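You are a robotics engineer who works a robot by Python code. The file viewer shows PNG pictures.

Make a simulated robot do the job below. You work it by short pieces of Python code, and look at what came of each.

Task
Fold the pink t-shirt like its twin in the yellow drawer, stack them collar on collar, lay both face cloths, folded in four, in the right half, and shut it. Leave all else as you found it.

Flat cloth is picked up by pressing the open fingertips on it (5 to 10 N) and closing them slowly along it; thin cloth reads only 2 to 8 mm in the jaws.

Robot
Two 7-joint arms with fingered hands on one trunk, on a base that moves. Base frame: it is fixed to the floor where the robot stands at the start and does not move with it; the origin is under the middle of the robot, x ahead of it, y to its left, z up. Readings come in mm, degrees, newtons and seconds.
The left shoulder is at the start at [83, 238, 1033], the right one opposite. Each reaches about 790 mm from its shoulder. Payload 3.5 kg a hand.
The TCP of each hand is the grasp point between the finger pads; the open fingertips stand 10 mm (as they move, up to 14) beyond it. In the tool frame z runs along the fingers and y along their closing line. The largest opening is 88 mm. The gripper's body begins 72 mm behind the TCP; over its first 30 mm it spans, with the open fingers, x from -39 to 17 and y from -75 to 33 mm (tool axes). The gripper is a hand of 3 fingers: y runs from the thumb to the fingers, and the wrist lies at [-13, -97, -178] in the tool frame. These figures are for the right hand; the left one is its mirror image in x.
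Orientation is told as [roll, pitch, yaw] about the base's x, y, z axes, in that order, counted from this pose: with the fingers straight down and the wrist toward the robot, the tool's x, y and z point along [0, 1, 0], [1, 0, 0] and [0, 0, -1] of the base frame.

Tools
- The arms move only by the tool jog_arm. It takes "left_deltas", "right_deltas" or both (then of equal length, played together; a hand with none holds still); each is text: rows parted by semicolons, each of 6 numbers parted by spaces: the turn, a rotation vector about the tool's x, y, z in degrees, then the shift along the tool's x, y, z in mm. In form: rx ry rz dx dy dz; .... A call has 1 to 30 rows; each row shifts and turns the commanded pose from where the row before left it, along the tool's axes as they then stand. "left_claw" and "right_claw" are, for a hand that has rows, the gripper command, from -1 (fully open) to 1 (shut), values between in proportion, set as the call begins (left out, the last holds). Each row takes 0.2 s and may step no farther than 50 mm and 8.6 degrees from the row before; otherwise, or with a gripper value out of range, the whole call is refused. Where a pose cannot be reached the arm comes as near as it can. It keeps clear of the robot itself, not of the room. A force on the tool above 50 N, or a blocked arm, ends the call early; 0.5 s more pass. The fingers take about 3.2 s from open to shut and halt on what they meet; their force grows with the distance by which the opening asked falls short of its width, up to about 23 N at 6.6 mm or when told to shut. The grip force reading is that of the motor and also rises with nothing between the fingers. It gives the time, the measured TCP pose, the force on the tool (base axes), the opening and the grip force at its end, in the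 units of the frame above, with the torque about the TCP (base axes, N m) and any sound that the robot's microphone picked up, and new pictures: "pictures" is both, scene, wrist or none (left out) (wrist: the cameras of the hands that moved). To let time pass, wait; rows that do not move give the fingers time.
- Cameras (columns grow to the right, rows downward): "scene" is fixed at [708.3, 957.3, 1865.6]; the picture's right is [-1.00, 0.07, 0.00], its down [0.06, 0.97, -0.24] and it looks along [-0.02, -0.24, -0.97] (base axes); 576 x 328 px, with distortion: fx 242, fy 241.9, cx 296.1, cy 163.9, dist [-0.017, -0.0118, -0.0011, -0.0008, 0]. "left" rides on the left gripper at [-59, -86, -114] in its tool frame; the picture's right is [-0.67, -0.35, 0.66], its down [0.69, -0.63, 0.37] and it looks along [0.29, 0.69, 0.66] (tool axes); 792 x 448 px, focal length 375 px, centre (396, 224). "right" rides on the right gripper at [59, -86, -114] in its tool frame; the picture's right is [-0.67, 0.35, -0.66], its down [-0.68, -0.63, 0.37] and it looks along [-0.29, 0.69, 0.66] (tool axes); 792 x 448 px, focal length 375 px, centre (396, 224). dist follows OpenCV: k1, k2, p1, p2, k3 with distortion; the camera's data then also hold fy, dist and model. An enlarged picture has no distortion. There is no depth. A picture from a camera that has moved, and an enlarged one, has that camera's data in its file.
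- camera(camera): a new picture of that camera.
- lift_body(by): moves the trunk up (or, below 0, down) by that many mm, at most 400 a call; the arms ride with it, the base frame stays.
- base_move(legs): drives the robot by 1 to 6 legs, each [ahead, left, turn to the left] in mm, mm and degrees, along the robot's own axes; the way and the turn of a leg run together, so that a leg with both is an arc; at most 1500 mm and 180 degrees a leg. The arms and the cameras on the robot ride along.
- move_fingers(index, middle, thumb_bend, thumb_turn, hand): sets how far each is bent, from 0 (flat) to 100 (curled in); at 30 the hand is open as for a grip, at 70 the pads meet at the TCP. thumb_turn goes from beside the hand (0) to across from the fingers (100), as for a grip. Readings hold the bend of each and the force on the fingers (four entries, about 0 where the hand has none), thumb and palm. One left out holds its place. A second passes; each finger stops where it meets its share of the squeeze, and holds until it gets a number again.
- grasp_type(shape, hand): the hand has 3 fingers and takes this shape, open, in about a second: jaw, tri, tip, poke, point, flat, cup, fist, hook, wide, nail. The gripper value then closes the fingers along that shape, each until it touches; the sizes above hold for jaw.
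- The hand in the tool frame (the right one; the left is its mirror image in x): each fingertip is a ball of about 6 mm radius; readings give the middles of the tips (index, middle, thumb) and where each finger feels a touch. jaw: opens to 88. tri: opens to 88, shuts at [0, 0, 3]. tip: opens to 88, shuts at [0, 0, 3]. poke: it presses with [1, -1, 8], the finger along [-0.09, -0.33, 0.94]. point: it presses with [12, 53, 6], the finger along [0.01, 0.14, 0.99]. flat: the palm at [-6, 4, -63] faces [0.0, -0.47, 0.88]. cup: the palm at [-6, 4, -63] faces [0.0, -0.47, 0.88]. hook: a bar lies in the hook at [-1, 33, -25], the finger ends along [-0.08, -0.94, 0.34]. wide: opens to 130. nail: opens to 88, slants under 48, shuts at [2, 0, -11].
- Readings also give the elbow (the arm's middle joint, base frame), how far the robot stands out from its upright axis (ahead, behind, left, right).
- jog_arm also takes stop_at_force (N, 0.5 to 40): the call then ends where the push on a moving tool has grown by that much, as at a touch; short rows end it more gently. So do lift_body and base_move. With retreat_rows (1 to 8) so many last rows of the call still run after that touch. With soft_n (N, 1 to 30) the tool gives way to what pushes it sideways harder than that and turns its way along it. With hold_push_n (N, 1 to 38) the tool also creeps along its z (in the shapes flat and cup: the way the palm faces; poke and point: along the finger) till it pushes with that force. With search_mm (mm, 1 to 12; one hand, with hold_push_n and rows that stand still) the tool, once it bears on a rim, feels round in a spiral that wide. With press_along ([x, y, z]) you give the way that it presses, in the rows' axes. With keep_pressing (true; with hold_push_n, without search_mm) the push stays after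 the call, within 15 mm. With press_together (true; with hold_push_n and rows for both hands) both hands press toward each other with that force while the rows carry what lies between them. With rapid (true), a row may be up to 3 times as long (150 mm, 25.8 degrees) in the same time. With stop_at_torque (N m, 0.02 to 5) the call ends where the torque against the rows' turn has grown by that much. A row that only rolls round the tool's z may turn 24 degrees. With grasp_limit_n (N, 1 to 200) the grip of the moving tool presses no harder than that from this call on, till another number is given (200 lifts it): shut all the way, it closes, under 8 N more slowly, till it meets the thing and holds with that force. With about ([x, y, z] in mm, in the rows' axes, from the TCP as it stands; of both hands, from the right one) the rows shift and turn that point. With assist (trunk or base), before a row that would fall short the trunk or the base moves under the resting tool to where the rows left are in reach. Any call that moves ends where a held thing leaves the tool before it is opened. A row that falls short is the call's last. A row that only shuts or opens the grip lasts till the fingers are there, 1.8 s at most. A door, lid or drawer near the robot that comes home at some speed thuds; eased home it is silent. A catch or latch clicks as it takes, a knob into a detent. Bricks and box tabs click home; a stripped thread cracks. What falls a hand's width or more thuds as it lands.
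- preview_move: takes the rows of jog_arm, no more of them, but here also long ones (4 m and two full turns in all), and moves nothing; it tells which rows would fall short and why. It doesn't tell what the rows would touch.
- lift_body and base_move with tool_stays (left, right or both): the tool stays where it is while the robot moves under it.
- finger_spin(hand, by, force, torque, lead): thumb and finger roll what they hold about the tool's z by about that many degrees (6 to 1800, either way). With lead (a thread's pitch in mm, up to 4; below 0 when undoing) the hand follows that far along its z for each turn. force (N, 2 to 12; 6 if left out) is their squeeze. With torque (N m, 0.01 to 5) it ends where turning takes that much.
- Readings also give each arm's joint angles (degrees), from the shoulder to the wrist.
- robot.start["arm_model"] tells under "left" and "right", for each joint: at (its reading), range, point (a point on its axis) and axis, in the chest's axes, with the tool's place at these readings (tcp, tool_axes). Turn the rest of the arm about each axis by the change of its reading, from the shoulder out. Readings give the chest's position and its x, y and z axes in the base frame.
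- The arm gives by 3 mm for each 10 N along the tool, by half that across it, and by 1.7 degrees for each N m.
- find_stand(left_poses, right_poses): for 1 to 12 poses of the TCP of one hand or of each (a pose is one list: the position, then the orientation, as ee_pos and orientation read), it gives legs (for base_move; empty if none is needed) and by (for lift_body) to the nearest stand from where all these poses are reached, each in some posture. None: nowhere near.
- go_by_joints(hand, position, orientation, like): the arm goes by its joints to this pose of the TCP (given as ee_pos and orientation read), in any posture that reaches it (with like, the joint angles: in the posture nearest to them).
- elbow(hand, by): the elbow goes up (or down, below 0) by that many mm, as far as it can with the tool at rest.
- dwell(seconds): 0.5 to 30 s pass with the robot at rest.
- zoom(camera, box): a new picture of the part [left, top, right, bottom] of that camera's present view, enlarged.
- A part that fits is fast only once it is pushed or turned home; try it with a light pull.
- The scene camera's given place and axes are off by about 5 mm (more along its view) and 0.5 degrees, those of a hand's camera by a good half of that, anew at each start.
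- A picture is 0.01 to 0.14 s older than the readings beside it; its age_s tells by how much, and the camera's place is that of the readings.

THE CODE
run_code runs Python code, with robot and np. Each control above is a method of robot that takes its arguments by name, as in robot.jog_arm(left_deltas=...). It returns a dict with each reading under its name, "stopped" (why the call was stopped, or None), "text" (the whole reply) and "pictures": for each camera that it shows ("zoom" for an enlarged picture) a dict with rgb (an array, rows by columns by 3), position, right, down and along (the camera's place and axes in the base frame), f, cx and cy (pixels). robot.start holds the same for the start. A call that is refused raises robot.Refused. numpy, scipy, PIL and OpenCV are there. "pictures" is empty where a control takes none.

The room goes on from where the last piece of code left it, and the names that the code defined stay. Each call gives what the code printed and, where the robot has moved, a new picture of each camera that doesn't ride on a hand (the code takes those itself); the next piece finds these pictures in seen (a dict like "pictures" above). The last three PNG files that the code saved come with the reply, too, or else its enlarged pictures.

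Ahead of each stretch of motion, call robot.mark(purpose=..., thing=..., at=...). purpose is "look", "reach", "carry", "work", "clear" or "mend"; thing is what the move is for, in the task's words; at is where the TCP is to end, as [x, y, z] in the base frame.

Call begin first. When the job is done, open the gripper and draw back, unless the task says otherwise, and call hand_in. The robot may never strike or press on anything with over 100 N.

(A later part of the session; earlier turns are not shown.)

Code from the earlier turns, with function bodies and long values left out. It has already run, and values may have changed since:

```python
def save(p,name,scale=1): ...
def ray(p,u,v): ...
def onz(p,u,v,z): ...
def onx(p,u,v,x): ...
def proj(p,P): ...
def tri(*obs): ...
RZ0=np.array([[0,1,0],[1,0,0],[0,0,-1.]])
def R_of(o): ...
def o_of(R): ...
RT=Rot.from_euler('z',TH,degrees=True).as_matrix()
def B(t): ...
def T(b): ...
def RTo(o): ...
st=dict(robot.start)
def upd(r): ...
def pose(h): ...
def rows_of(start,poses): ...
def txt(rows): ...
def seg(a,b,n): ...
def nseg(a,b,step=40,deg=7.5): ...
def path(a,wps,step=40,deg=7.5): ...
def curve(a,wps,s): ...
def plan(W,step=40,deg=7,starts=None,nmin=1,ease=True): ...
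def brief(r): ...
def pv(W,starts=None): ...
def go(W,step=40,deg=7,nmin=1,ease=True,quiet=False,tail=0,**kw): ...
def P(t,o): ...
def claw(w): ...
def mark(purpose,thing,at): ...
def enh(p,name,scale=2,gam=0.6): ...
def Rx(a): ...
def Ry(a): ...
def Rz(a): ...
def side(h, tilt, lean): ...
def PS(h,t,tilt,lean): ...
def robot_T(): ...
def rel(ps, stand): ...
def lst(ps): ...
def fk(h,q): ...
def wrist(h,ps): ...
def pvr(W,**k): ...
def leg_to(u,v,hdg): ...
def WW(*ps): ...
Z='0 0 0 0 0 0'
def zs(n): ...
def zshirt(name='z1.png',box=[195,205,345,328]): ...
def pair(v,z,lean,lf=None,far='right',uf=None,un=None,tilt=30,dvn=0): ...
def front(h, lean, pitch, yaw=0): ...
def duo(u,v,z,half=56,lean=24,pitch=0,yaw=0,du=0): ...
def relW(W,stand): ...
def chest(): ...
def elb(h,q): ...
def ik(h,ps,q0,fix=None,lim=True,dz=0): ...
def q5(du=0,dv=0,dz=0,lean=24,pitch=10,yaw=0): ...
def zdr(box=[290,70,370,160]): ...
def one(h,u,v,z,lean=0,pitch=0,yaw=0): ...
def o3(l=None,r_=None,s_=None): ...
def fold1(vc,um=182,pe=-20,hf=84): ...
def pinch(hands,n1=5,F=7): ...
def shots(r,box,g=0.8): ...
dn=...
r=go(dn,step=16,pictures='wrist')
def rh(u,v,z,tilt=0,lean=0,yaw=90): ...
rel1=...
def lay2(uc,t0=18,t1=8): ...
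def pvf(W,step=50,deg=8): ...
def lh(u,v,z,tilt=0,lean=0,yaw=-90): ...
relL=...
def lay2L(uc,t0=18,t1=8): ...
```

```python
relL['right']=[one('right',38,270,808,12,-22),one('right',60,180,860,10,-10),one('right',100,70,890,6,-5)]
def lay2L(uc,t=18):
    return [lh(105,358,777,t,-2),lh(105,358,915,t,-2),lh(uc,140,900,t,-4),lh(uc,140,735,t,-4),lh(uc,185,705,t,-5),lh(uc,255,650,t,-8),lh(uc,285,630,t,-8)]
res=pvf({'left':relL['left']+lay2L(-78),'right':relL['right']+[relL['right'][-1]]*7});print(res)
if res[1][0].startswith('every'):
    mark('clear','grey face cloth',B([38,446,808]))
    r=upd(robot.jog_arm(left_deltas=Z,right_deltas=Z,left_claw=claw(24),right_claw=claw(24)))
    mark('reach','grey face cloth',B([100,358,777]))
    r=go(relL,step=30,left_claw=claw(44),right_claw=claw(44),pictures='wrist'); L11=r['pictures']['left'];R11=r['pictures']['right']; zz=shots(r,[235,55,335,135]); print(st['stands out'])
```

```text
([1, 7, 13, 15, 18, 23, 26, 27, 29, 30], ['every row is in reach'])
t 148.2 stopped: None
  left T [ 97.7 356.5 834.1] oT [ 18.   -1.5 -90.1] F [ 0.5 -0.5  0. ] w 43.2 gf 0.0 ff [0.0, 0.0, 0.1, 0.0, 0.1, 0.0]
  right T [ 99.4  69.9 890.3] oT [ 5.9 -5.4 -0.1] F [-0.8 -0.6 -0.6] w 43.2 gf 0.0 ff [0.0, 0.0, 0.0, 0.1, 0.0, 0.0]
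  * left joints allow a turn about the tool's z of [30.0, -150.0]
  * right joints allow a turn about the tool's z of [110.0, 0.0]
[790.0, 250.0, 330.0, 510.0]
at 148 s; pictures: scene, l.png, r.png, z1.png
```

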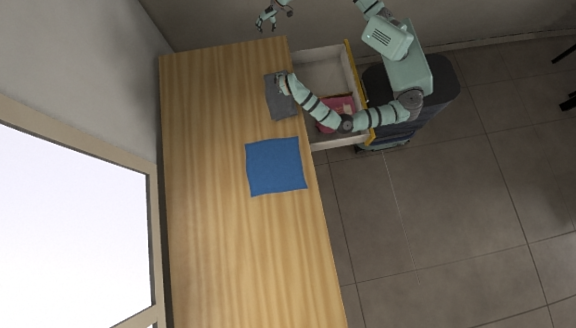

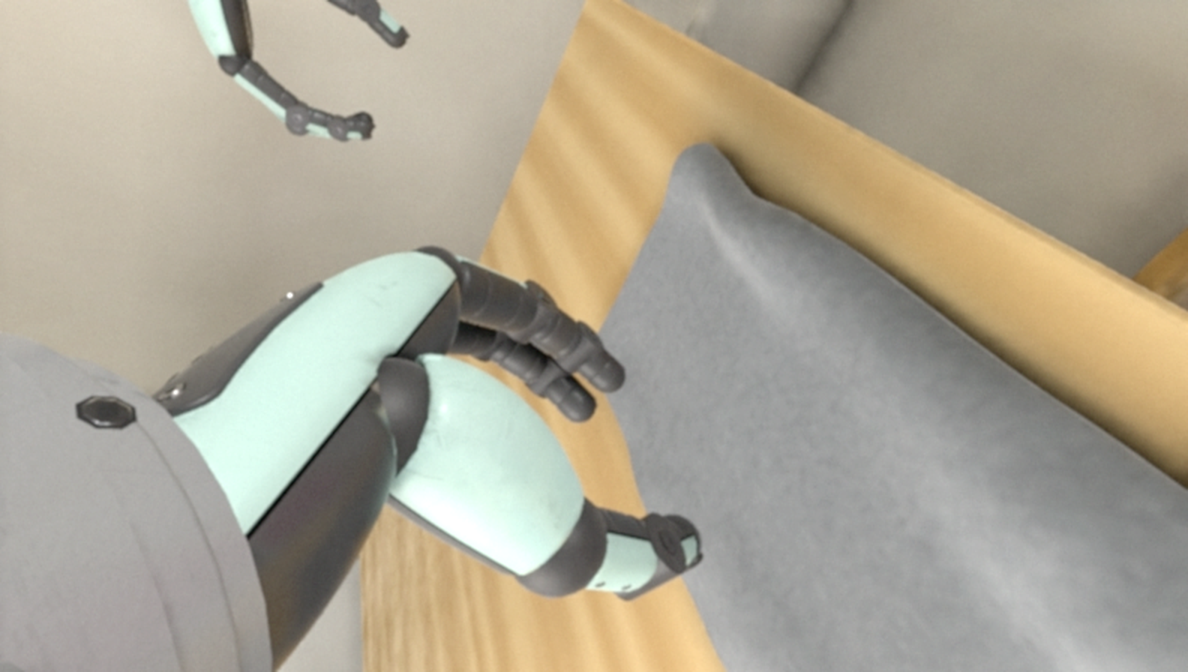

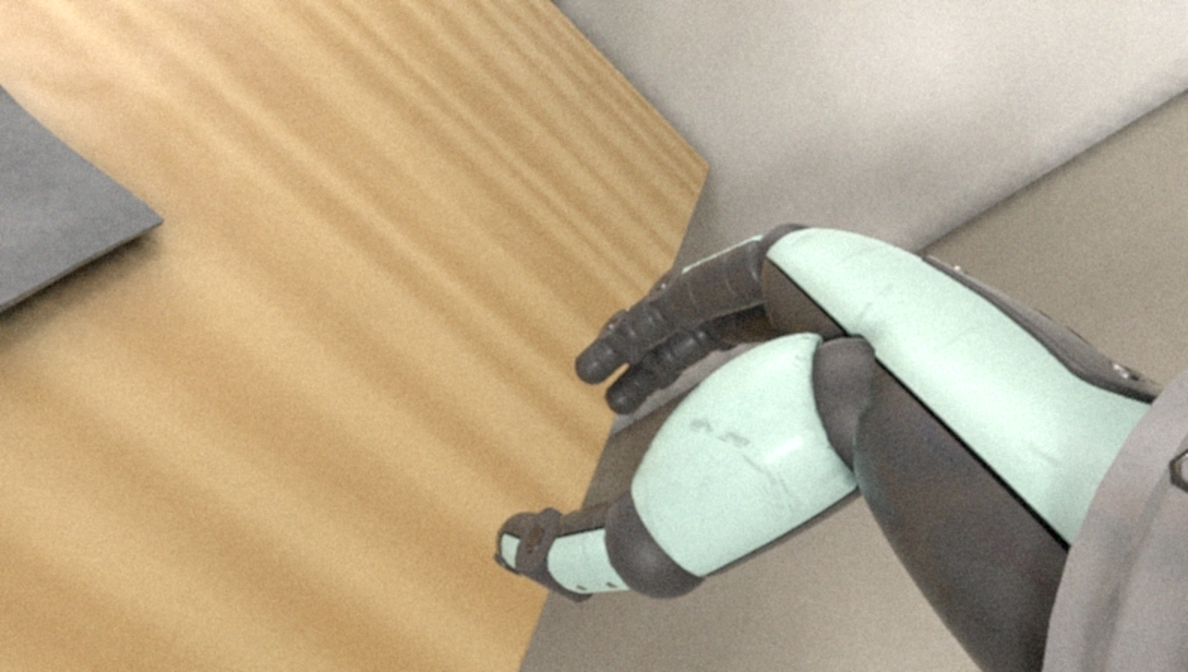

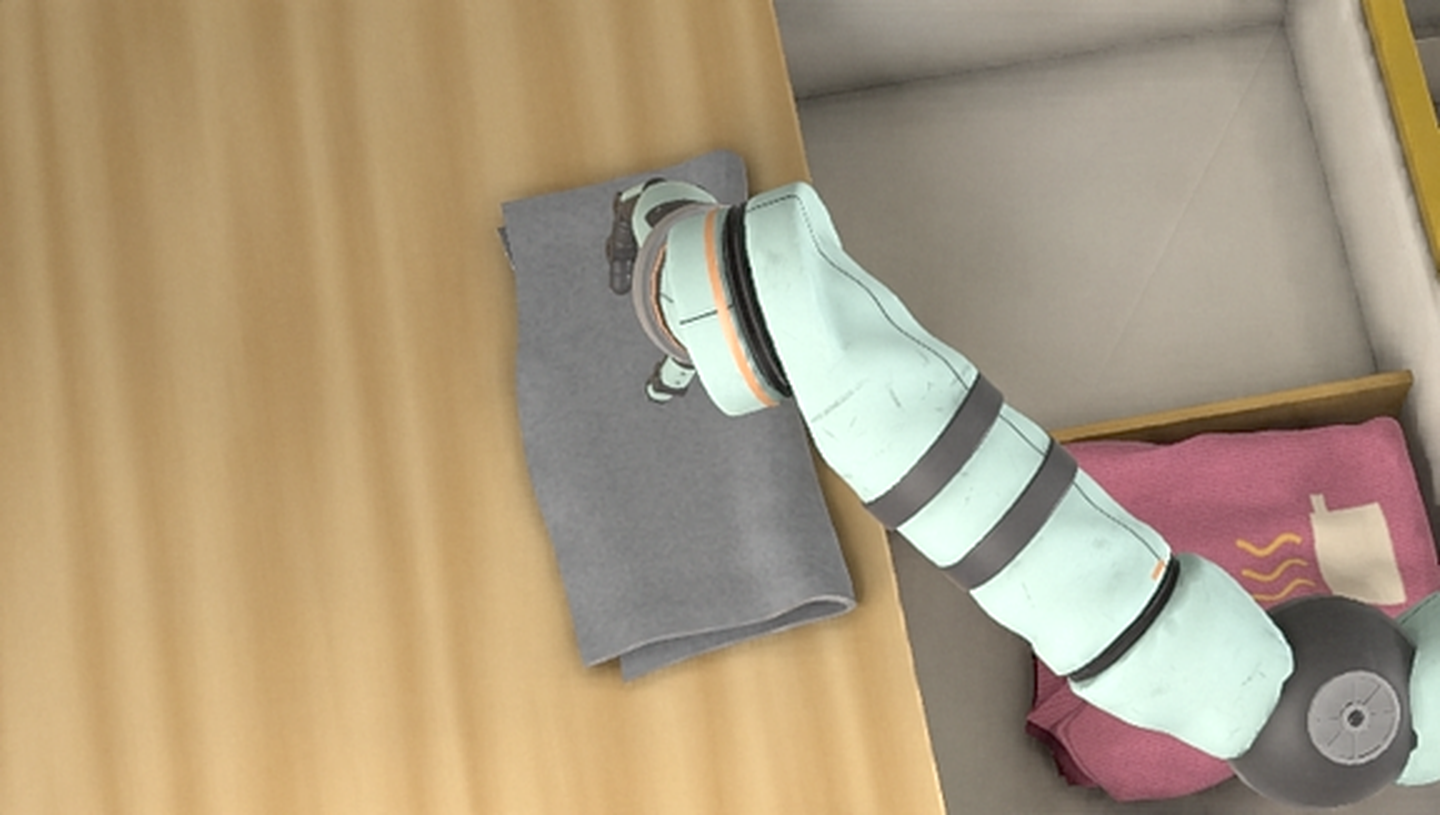

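```python
for n,(u,v,z) in dict(BRtop=(502,202,767),BRlow=(498,228,763),BLtop=(587,666,767),BLlow=(624,681,763),FL=(857,603,768),FR=(742,152,770),far=(518,420,767),near=(815,470,768)).items(): print(n,T(onz(zz,u/2.5,v/2.5,z)))
print('R cam BR',T(onz(R11,164/1.5,220/1.5,767)),'L cam',T(onz(L11,705/1.5,145/1.5,770)),T(onz(L11,1050/1.5,395/1.5,770)),T(onz(L11,700/1.5,615/1.5,767)))
```

```text
BRtop [158.1 233.5 767. ]
BRlow [162.5 245.2 763. ]
BLtop [156.6 492.8 767. ]
BLlow [140.4 502.  763. ]
FL [ 22.4 484.9 768. ]
FR [ 33.4 229.6 770. ]
far [169.  356.4 767. ]
near [ 29.4 411.1 768. ]
R cam BR [160.5 230.2 767. ] L cam [ 38.  242.1 770. ] [ 32.6 398.3 770. ] [164.5 376.3 767. ]
at 148 s; pictures: none, as the robot has not moved
```

```python
mark('reach','grey face cloth',B([97,364,777]))
r=go({'left':[lh(94,364,783,18,-2)]},step=25,quiet=True)
mark('work','grey face cloth',B([97,364,777]))
r=pinch(['left'],n1=6,F=8); zz=shots(r,[235,55,335,135])
```

```text
t 150.7 stopped: None
  left T [ 96.9 364.2 774.5] oT [ 18.4  -2.1 -90.1] F [-2.   1.   6.6] w 43.5 gf 0.1 ff [0.0, 0.1, 0.1, 0.0, 0.0, 0.1]
  right T [ 98.8  70.  890.6] oT [ 5.9 -5.4 -0.1] F [-0.8  0.6 -0.2] w 43.2 gf 0.0 ff [0.1, 0.0, 0.1, 0.1, 0.0, 0.1]
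  * left joints allow a turn about the tool's z of [30.0, -160.0]
t 154.1 stopped: None
  left T [ 97.7 363.9 774.7] oT [ 18.5  -2.1 -90. ] F [1.4 1.  8.9] w 1.8 gf 22.9 ff [0.1, 0.1, 0.0, 0.1, 0.1, 0.0]
  right T [ 98.8  69.9 890.7] oT [ 5.9 -5.4 -0.1] F [-1.4  0.4 -0.5] w 43.2 gf 0.0 ff [0.0, 0.0, 0.1, 0.0, 0.0, 0.1]
  * left joints allow a turn about the tool's z of [30.0, -160.0]
[[[-4.0, 6.2, 2.7], [4.7, 6.7, 3.9], [0.3, -10.9, 3.5]]]
at 154 s; pictures: scene, l.png, z1.png
```

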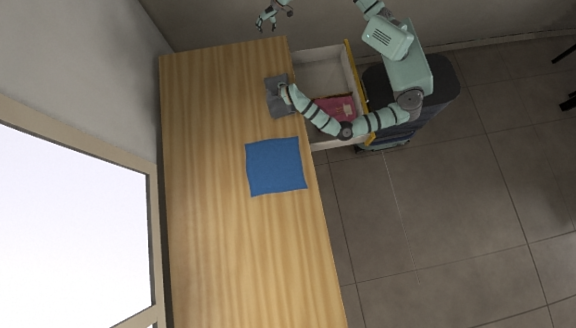

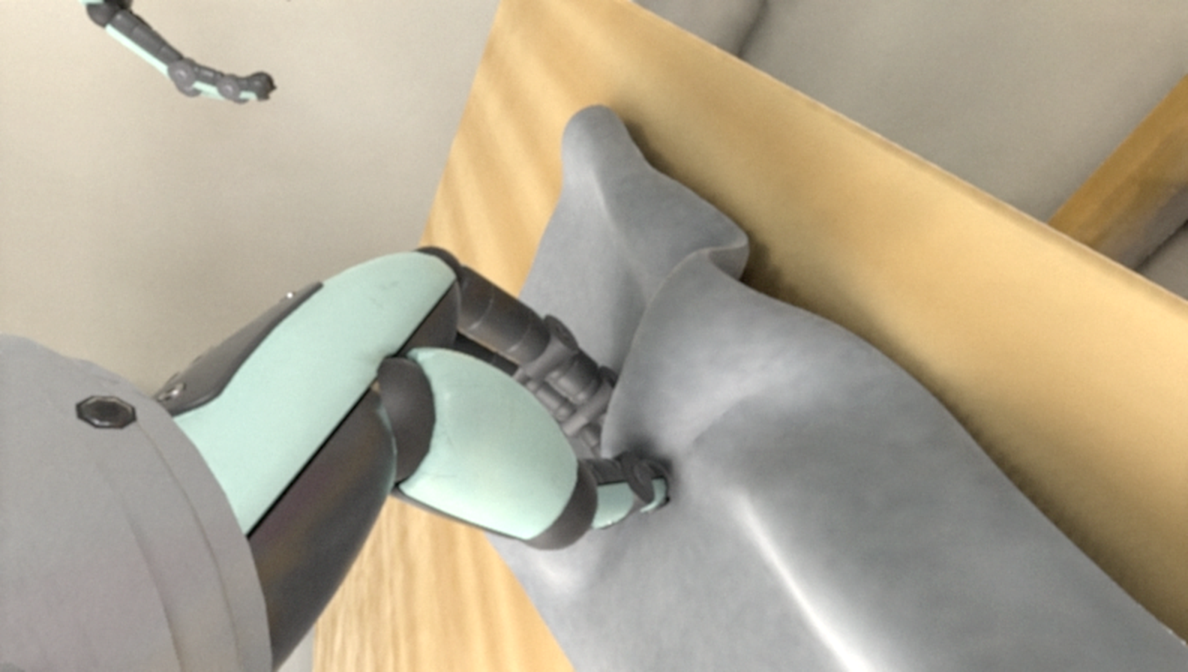

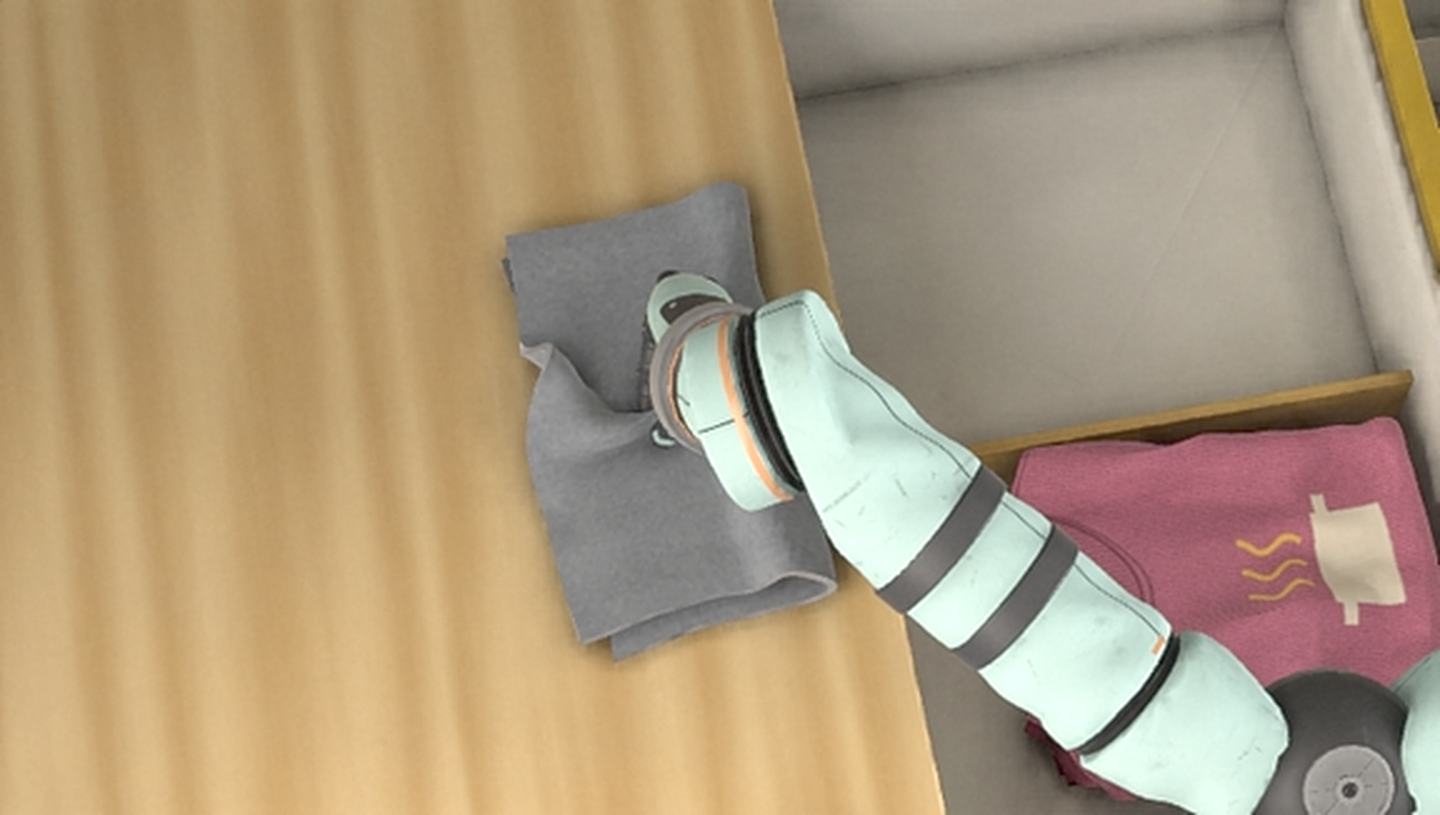

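```python
mark('work','grey face cloth',B([97,364,925]))
r=go({'left':[lh(97,364,925,18,-2)]},step=20,pictures='wrist'); 
r['pictures']['right']=robot.camera(camera='right')['pictures']['right']; zz=shots(r,[245,55,325,125])
```

```text
t 156.4 stopped: None
  left T [ 98.4 363.6 921.8] oT [ 17.7  -1.9 -90. ] F [ 1.5  0.  -0.4] w 1.8 gf 22.8 ff [0.1, 0.0, 0.0, 0.1, 0.0, 0.0]
  right T [ 99.5  69.9 890.3] oT [ 5.9 -5.4 -0.1] F [-1.3  0.5 -0.7] w 43.2 gf 0.0 ff [0.1, 0.0, 0.0, 0.0, 0.0, 0.0]
  * left joints allow a turn about the tool's z of [10.0, -160.0]
at 158 s; pictures: scene, l.png, r.png, z1.png
```

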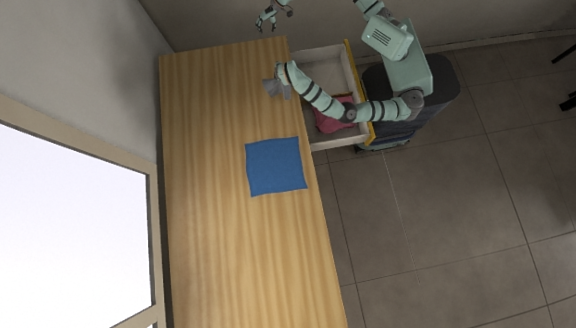

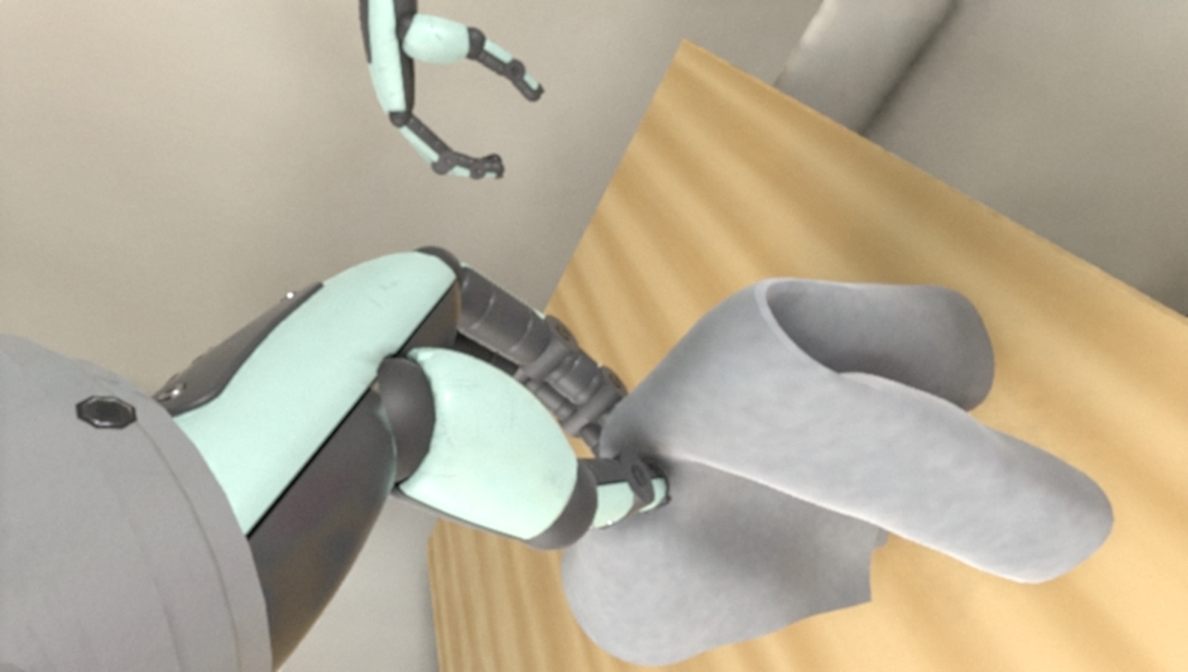

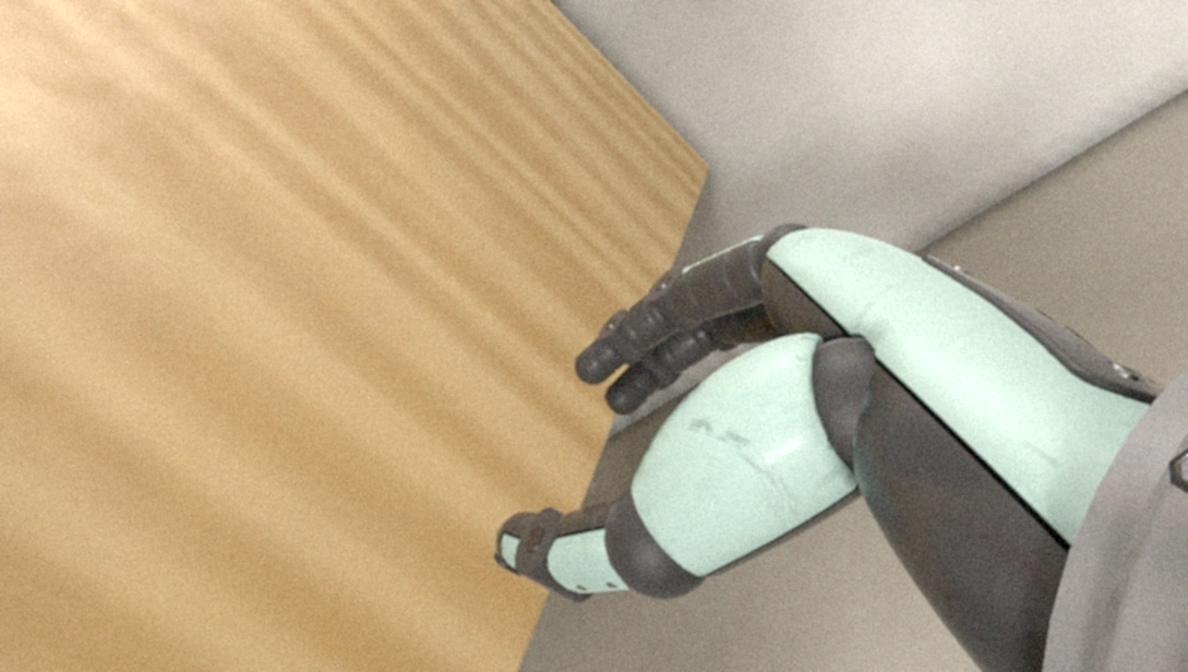

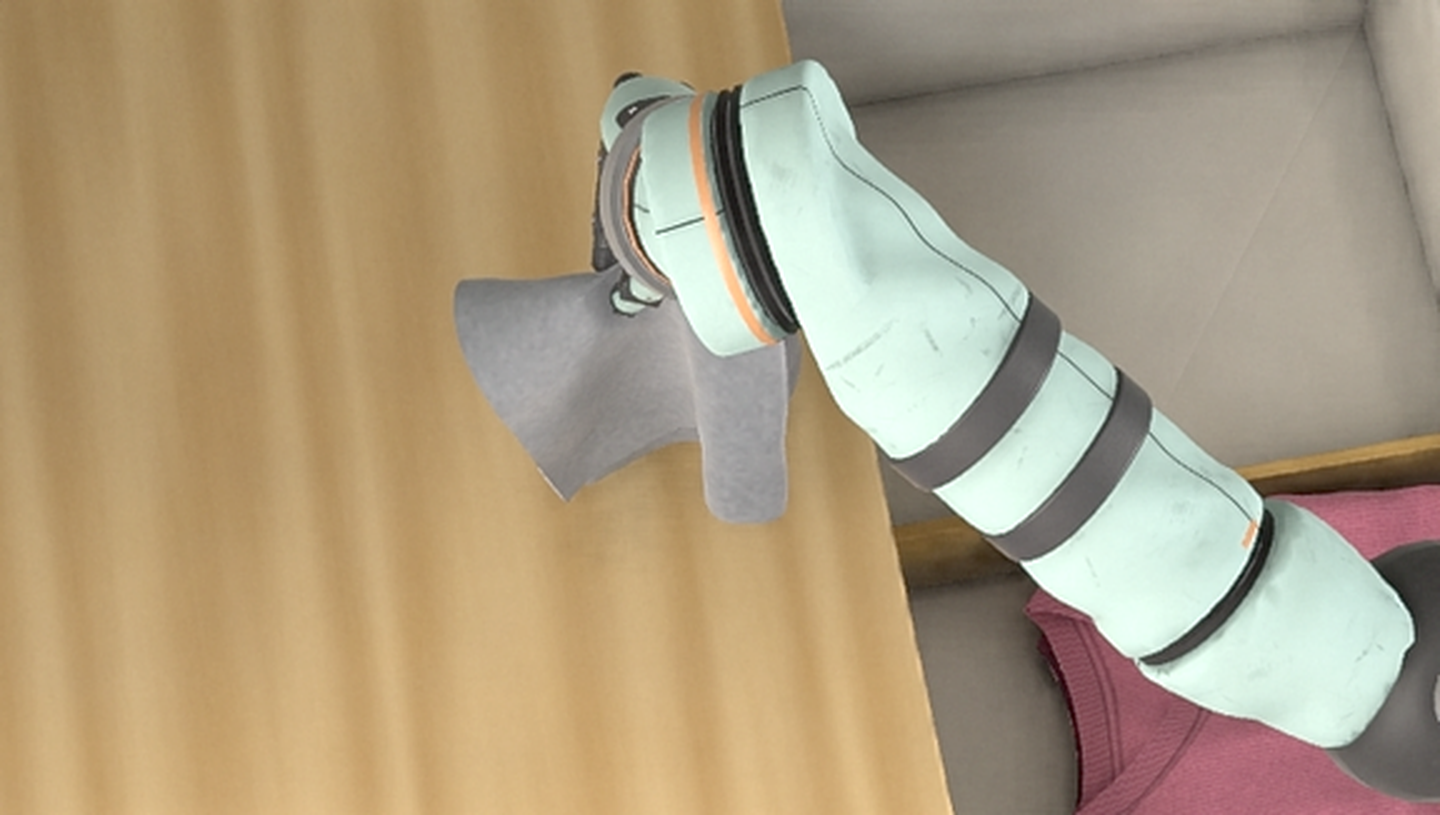

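```python
L12=r['pictures']['left']
for n,(l_,s_) in dict(farL=((871,601),(569,501)),creaseL=((1060,570),(745,522)),crestfar=((590,630),(456,285))).items():
    X,e=tri((L12,l_[0]/1.5,l_[1]/1.5),(zz,s_[0]/2.5,s_[1]/2.5));print(n,T(X),e)
print('creaseR',[T(onz(L12,985/1.5,380/1.5,z)) for z in(800,810)])
uc=-82
C1={'left':[lh(20,260,920,18,-3),lh(uc+8,150,850,18,-4),lh(uc,122,770,18,-4),lh(uc,120,742,18,-4)]}
C2={'left':[lh(uc,135,728,18,-4),lh(uc,190,712,18,-5),lh(uc,255,660,18,-8),lh(uc,297,632,18,-8)]}
print(pvf({'left':C1['left']+C2['left']},step=30))
```

```text
farL [135.4 397.2 803.8] [2.9, 2.9]
creaseL [ 68.3 427.2 824.3] [1.9, 1.9]
crestfar [163.6 372.6 910. ] [13.6, 13.6]
creaseR [array([ 51. , 370.4, 800. ]), array([ 48.9, 374.4, 810. ])]
([5, 11, 14, 15, 16, 18, 21, 23], ['every row is in reach'])
at 158 s; pictures: scene
```

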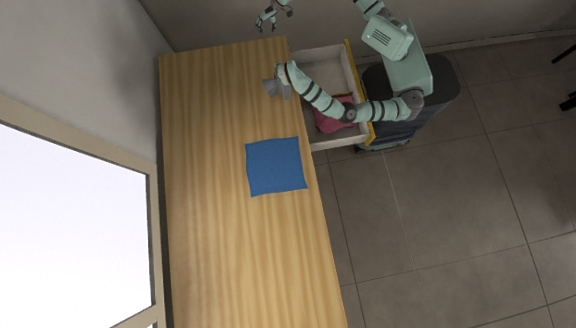

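```python
uc=-84
C1={'left':[lh(0,325,920,18,-2),lh(uc+4,298,850,18,0),lh(uc,294,770,18,0),lh(uc,292,738,18,0)]}
C2={'left':[lh(uc,278,722,18,0),lh(uc,238,703,18,1),lh(uc,178,654,18,3),lh(uc,142,630,18,4)]}
res=pvf({'left':C1['left']+C2['left']},step=30);print(res)
if res[1][0].startswith('every'):
    mark('carry','grey face cloth',B([uc,142,630]))
    r=go(C1,step=25,quiet=True)
    r=go(C2,step=14,stop_at_force=8,pictures='wrist'); zz=shots(r,[285,40,365,110],0.7)
```

```text
([4, 8, 11, 13, 14, 16, 19, 21], ['every row is in reach'])
t 169.3 stopped: stopped in row 15 (left hand): the force on the tool changed by as much as was asked; the commanded pose now lies on the row's line, as far along as the tool got
  left T [-84.4 147.6 637.7] oT [ 18.1   3.7 -89.6] F [-0.3 -0.9  4.7] w 1.8 gf 23.3 ff [0.1, 0.1, 0.1, 0.0, 0.0, 0.1]
  right T [ 99.1  69.7 890.3] oT [ 5.9 -5.4 -0.1] F [-1.2  0.6  0. ] w 43.2 gf 0.0 ff [0.2, 0.0, 0.0, 0.1, 0.1, 0.1]
  * left joints allow a turn about the tool's z of [40.0, -80.0]
at 169 s; pictures: scene, l.png, z1.png
```

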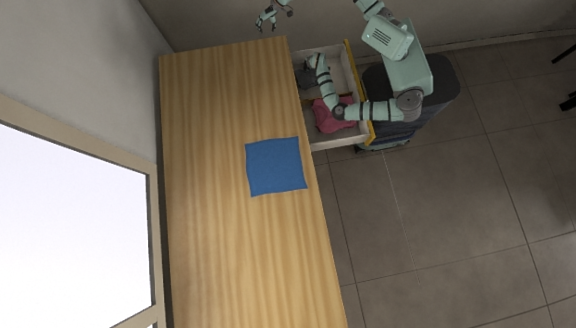

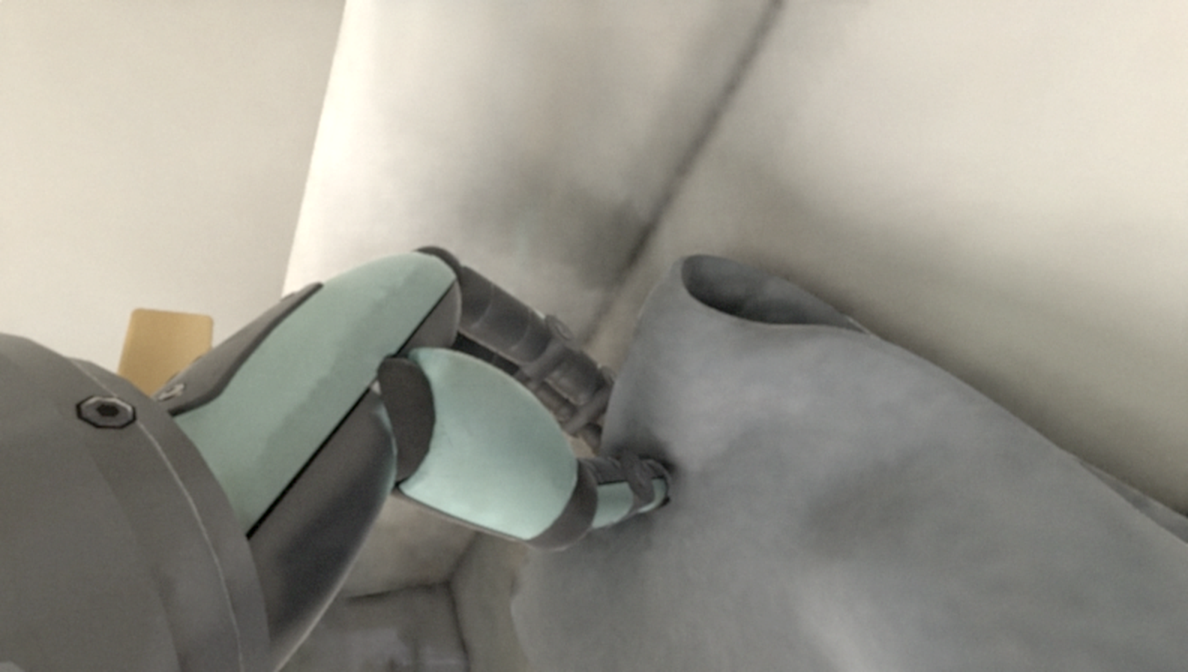

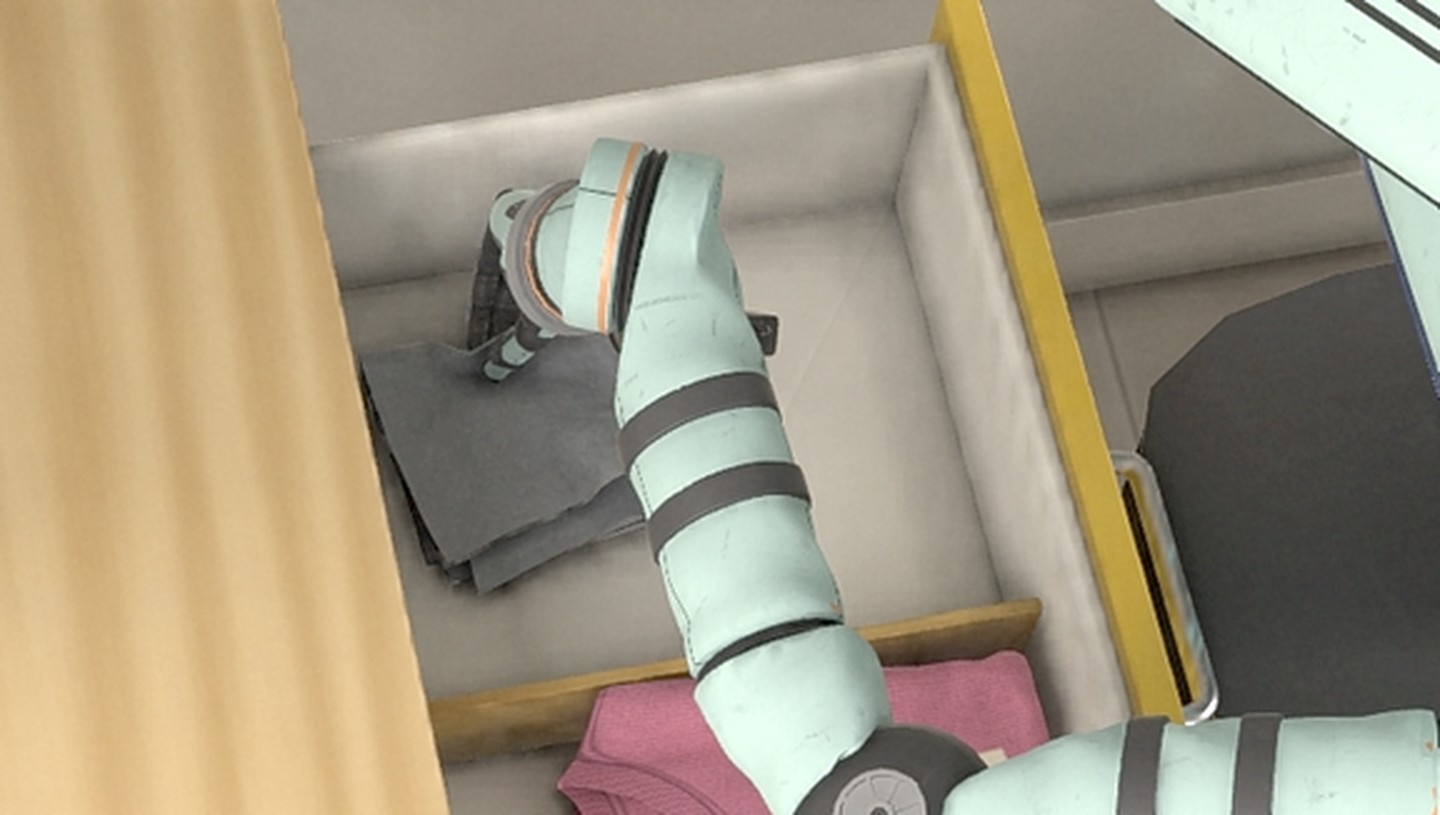

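```python
print(T(st['left_elbow']))
W={'left':[lh(uc-3,150,690,18,4),lh(uc-5,200,810,16,0),(B([10,340,870]),RT@Rz(-45)@Ry(-14)@Rx(-8)@RZ0),one('left',110,449,830,12,-4)],
   'right':[one('right',100,72,890,6,-5),one('right',100,78,888,6,-5),one('right',105,160,870,9,-4),one('right',110,277,830,12,-4)]}
res=pvr(W,step=35);print(res)
if res.startswith('every'):
    mark('clear','grey face cloth',B([110,449,830]))
    r=upd(robot.jog_arm(left_deltas=Z,left_claw=claw(24))); brief(r)
    r=go(W,step=35); zz=shots(r,[285,40,365,110],0.7)
```

```text
[-188.   514.1  786. ]
every row is in reach
t 171.4 stopped: None
  left T [-84.1 148.  639.2] oT [ 18.    3.7 -89.6] F [-0.5 -0.2  0.4] w 28.5 gf 0.1 ff [0.0, 0.0, 0.0, 0.0, 0.0, 0.0]
  right T [ 99.2  69.9 890.4] oT [ 5.9 -5.4 -0.1] F [-1.3  0.6  0.3] w 43.2 gf 0.0 ff [0.0, 0.0, 0.0, 0.0, 0.1, 0.0]
  * left joints allow a turn about the tool's z of [40.0, -80.0]
t 176.5 stopped: None
  left T [111.2 450.3 825.2] oT [-12.1  -3.8  -0.1] F [ 1.3 -0.6 -0.8] w 24.3 gf 0.1 ff [0.0, 0.0, 0.0, 0.1, 0.0, 0.1]
  right T [110.4 277.4 829.9] oT [11.9 -4.1 -0.3] F [-0.9  0.5  0.4] w 43.2 gf 0.1 ff [0.0, 0.0, 0.0, 0.0, 0.1, 0.0]
  * left joints allow a turn about the tool's z of [90.0, -80.0]
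  * right joints allow a turn about the tool's z of [80.0, -30.0]
at 176 s; pictures: scene, z1.png
```

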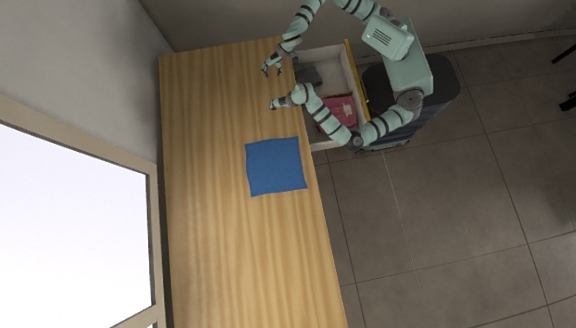

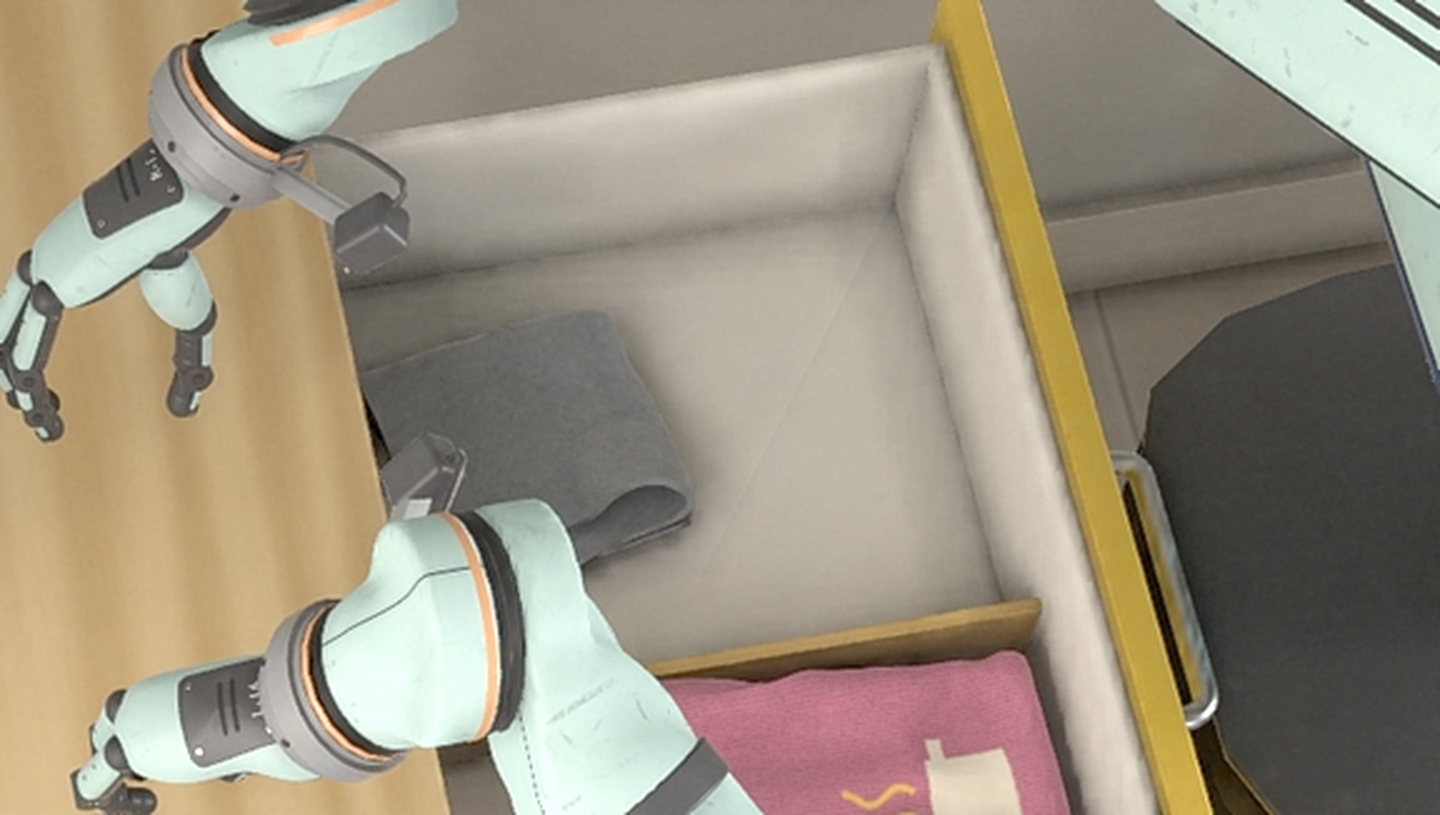

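```python
mark('reach','blue face cloth',B([182,632,775]))
r=upd(robot.base_move(legs=[[0,355,0]])); brief(r); print(robot_T())
r['pictures']['left']=robot.camera(camera='left')['pictures']['left'];r['pictures']['right']=robot.camera(camera='right')['pictures']['right']
L10=r['pictures']['left'];R10=r['pictures']['right']; zz=shots(r,[285,40,365,110],0.7)
```

```text
t 179.2 stopped: None
  left T [108.7 807.8 824.8] oT [-12.1  -3.8  -0.1] F [ 1.1 -0.8 -0.9] w 24.3 gf 0.1 ff [0.0, 0.0, 0.0, 0.0, 0.0, 0.0]
  right T [107.8 635.3 829.8] oT [11.9 -4.1 -0.3] F [-0.8  0.4 -1. ] w 43.2 gf 0.0 ff [0.1, 0.0, 0.0, 0.1, 0.0, 0.0]
(array([-642.2,  721.5]), 0.05000000000000071)
at 179 s; pictures: scene, l.png, r.png, z1.png
```

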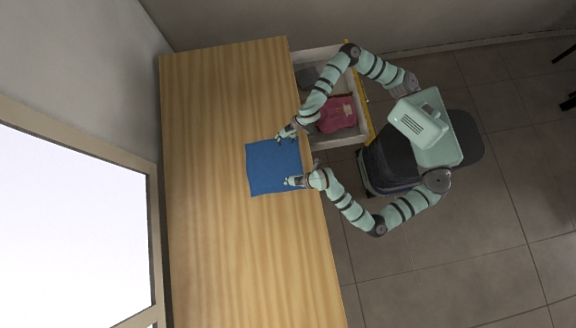

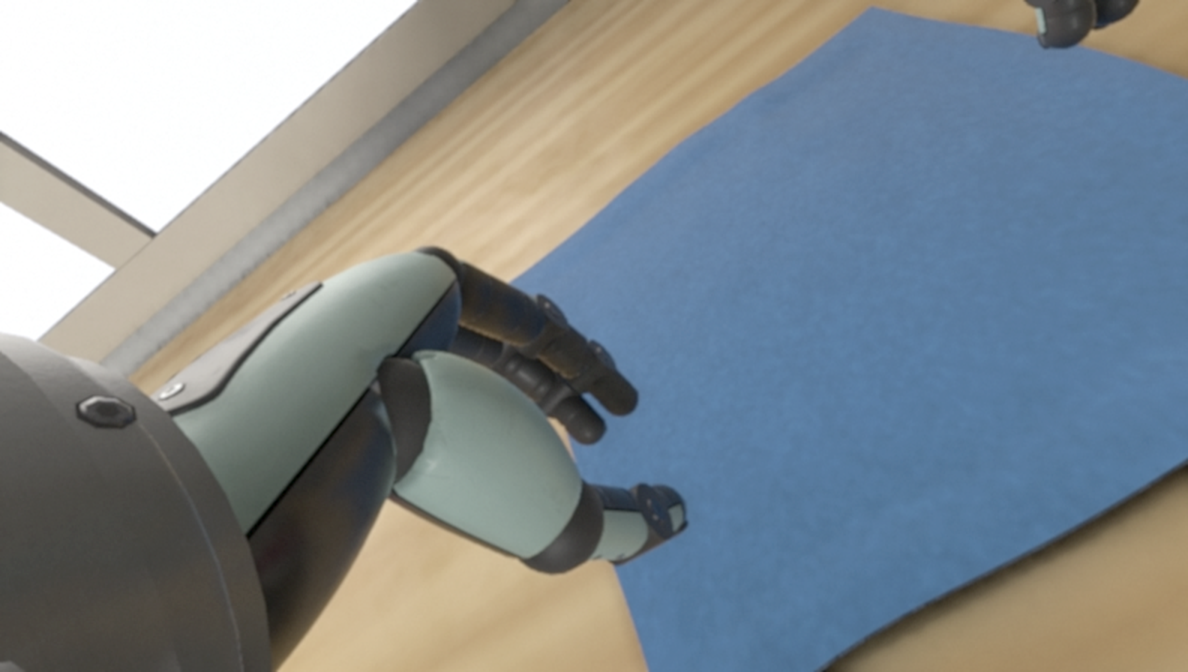

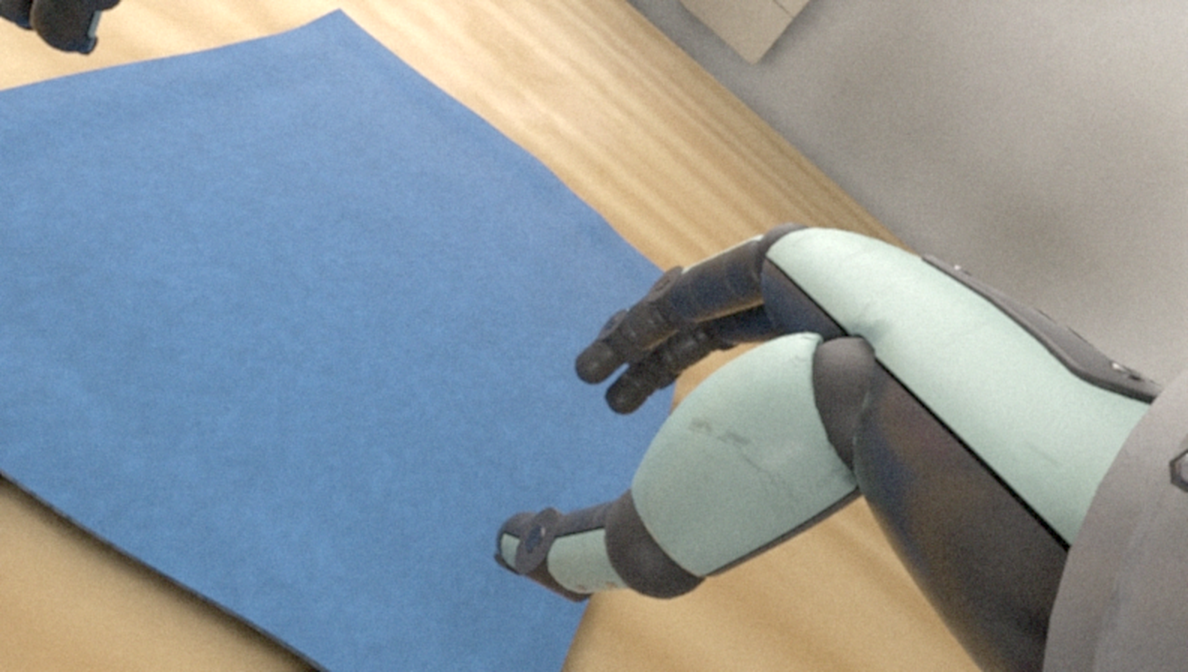

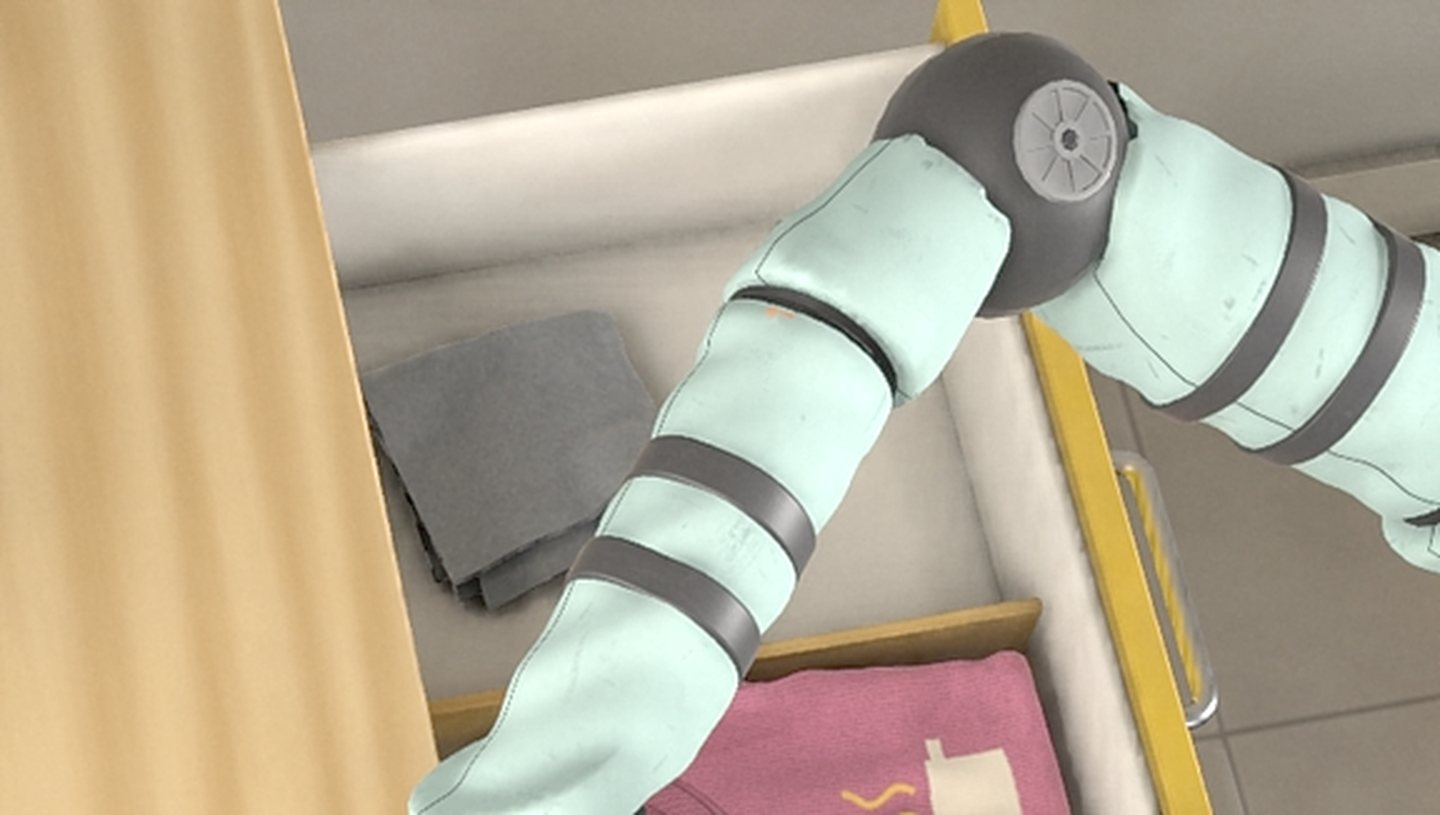

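```python
print('near',[T(onz(L10,u/1.5,v/1.5,763))[:2] for u,v in[(880,630),(1150,479)]],[T(onz(R10,u/1.5,v/1.5,763))[:2] for u,v in[(50,505),(280,643)]])
print('far',[T(onz(L10,u/1.5,v/1.5,763))[:2] for u,v in[(515,279),(685,141),(871,7)]],[T(onz(R10,u/1.5,v/1.5,763))[:2] for u,v in[(340,10),(540,160)]])
print('sides',T(onz(L10,635/1.5,620/1.5,763)),T(onz(R10,572/1.5,645/1.5,763)))
vb=717
up,dn=fold1(vb,um=184,pe=-24,hf=84.5)
dn=WW(duo(205,vb,880,half=84.5,lean=12,pitch=-15),duo(157,vb,860,half=84.5,lean=12,pitch=-18),duo(92,vb,806,half=84.5,lean=12,pitch=-23),duo(54,vb,783,half=84.5,lean=12,pitch=-24))
ap=WW(duo(167,vb,802,half=87,lean=12,pitch=-3),duo(184,vb,779,half=86,lean=12,pitch=-2))
res=pvf({h:ap[h]+up[h]+dn[h] for h in up},step=25);print(res)
if res[1][0].startswith('every'):
    r=go(ap,step=22,quiet=True,left_claw=claw(44),nmin=5)
    mark('work','blue face cloth',B([184,vb-85,775]))
    BB=[232,125,332,205]
    r=pinch(['left','right']); zz=shots(r,BB)
```

```text
near [array([ 55.4, 781.2]), array([ 53.2, 707.3])] [array([ 52.7, 731. ]), array([ 52.2, 665.5])]
far [array([300.5, 837.9]), array([303.7, 711. ]), array([293.6, 595.1])] [array([319. , 846.9]), array([326.1, 709.3])]
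sides [ 92.5 844.3 763. ] [ 92.3 585.9 763. ]
([3, 5, 7, 11, 13, 16, 20, 22], ['every row is in reach'])
t 182.2 stopped: None
  left T [183.8 800.8 772.5] oT [-12.   -2.2  -0.1] F [2.2 0.3 8.2] w 43.2 gf 0.1 ff [0.0, 0.0, 0.0, 0.0, 0.0, 0.1]
  right T [183.8 631.5 773.1] oT [12.2 -2.1 -0.1] F [ 0.1 -0.2  6.9] w 43.5 gf 0.0 ff [0.1, 0.0, 0.0, 0.0, 0.0, 0.0]
  * left joints allow a turn about the tool's z of [50.0, -40.0]
  * right joints allow a turn about the tool's z of [40.0, -10.0]
t 186.1 stopped: None
  left T [183.8 800.4 773.4] oT [-12.2  -2.2  -0. ] F [ 2.1 -0.8  6.3] w 0.0 gf 23.3 ff [0.1, 0.0, 0.0, 0.1, 0.0, 0.0]
  right T [183.6 632.7 773.8] oT [12.3 -2.3  0.1] F [-0.9  1.9  8.7] w 0.0 gf 22.9 ff [0.0, 0.0, 0.0, 0.0, 0.1, 0.0]
  * left joints allow a turn about the tool's z of [50.0, -40.0]
  * right joints allow a turn about the tool's z of [40.0, -10.0]
[[[-5.3, 2.6, 2.9], [6.3, 2.9, 2.6], [-0.9, -12.2, 2.9]], [[6.1, 0.7, 3.2], [-8.9, 3.8, 1.4], [0.9, -10.8, 2.6]]]
at 186 s; pictures: scene, l.png, r.png, z1.png
```

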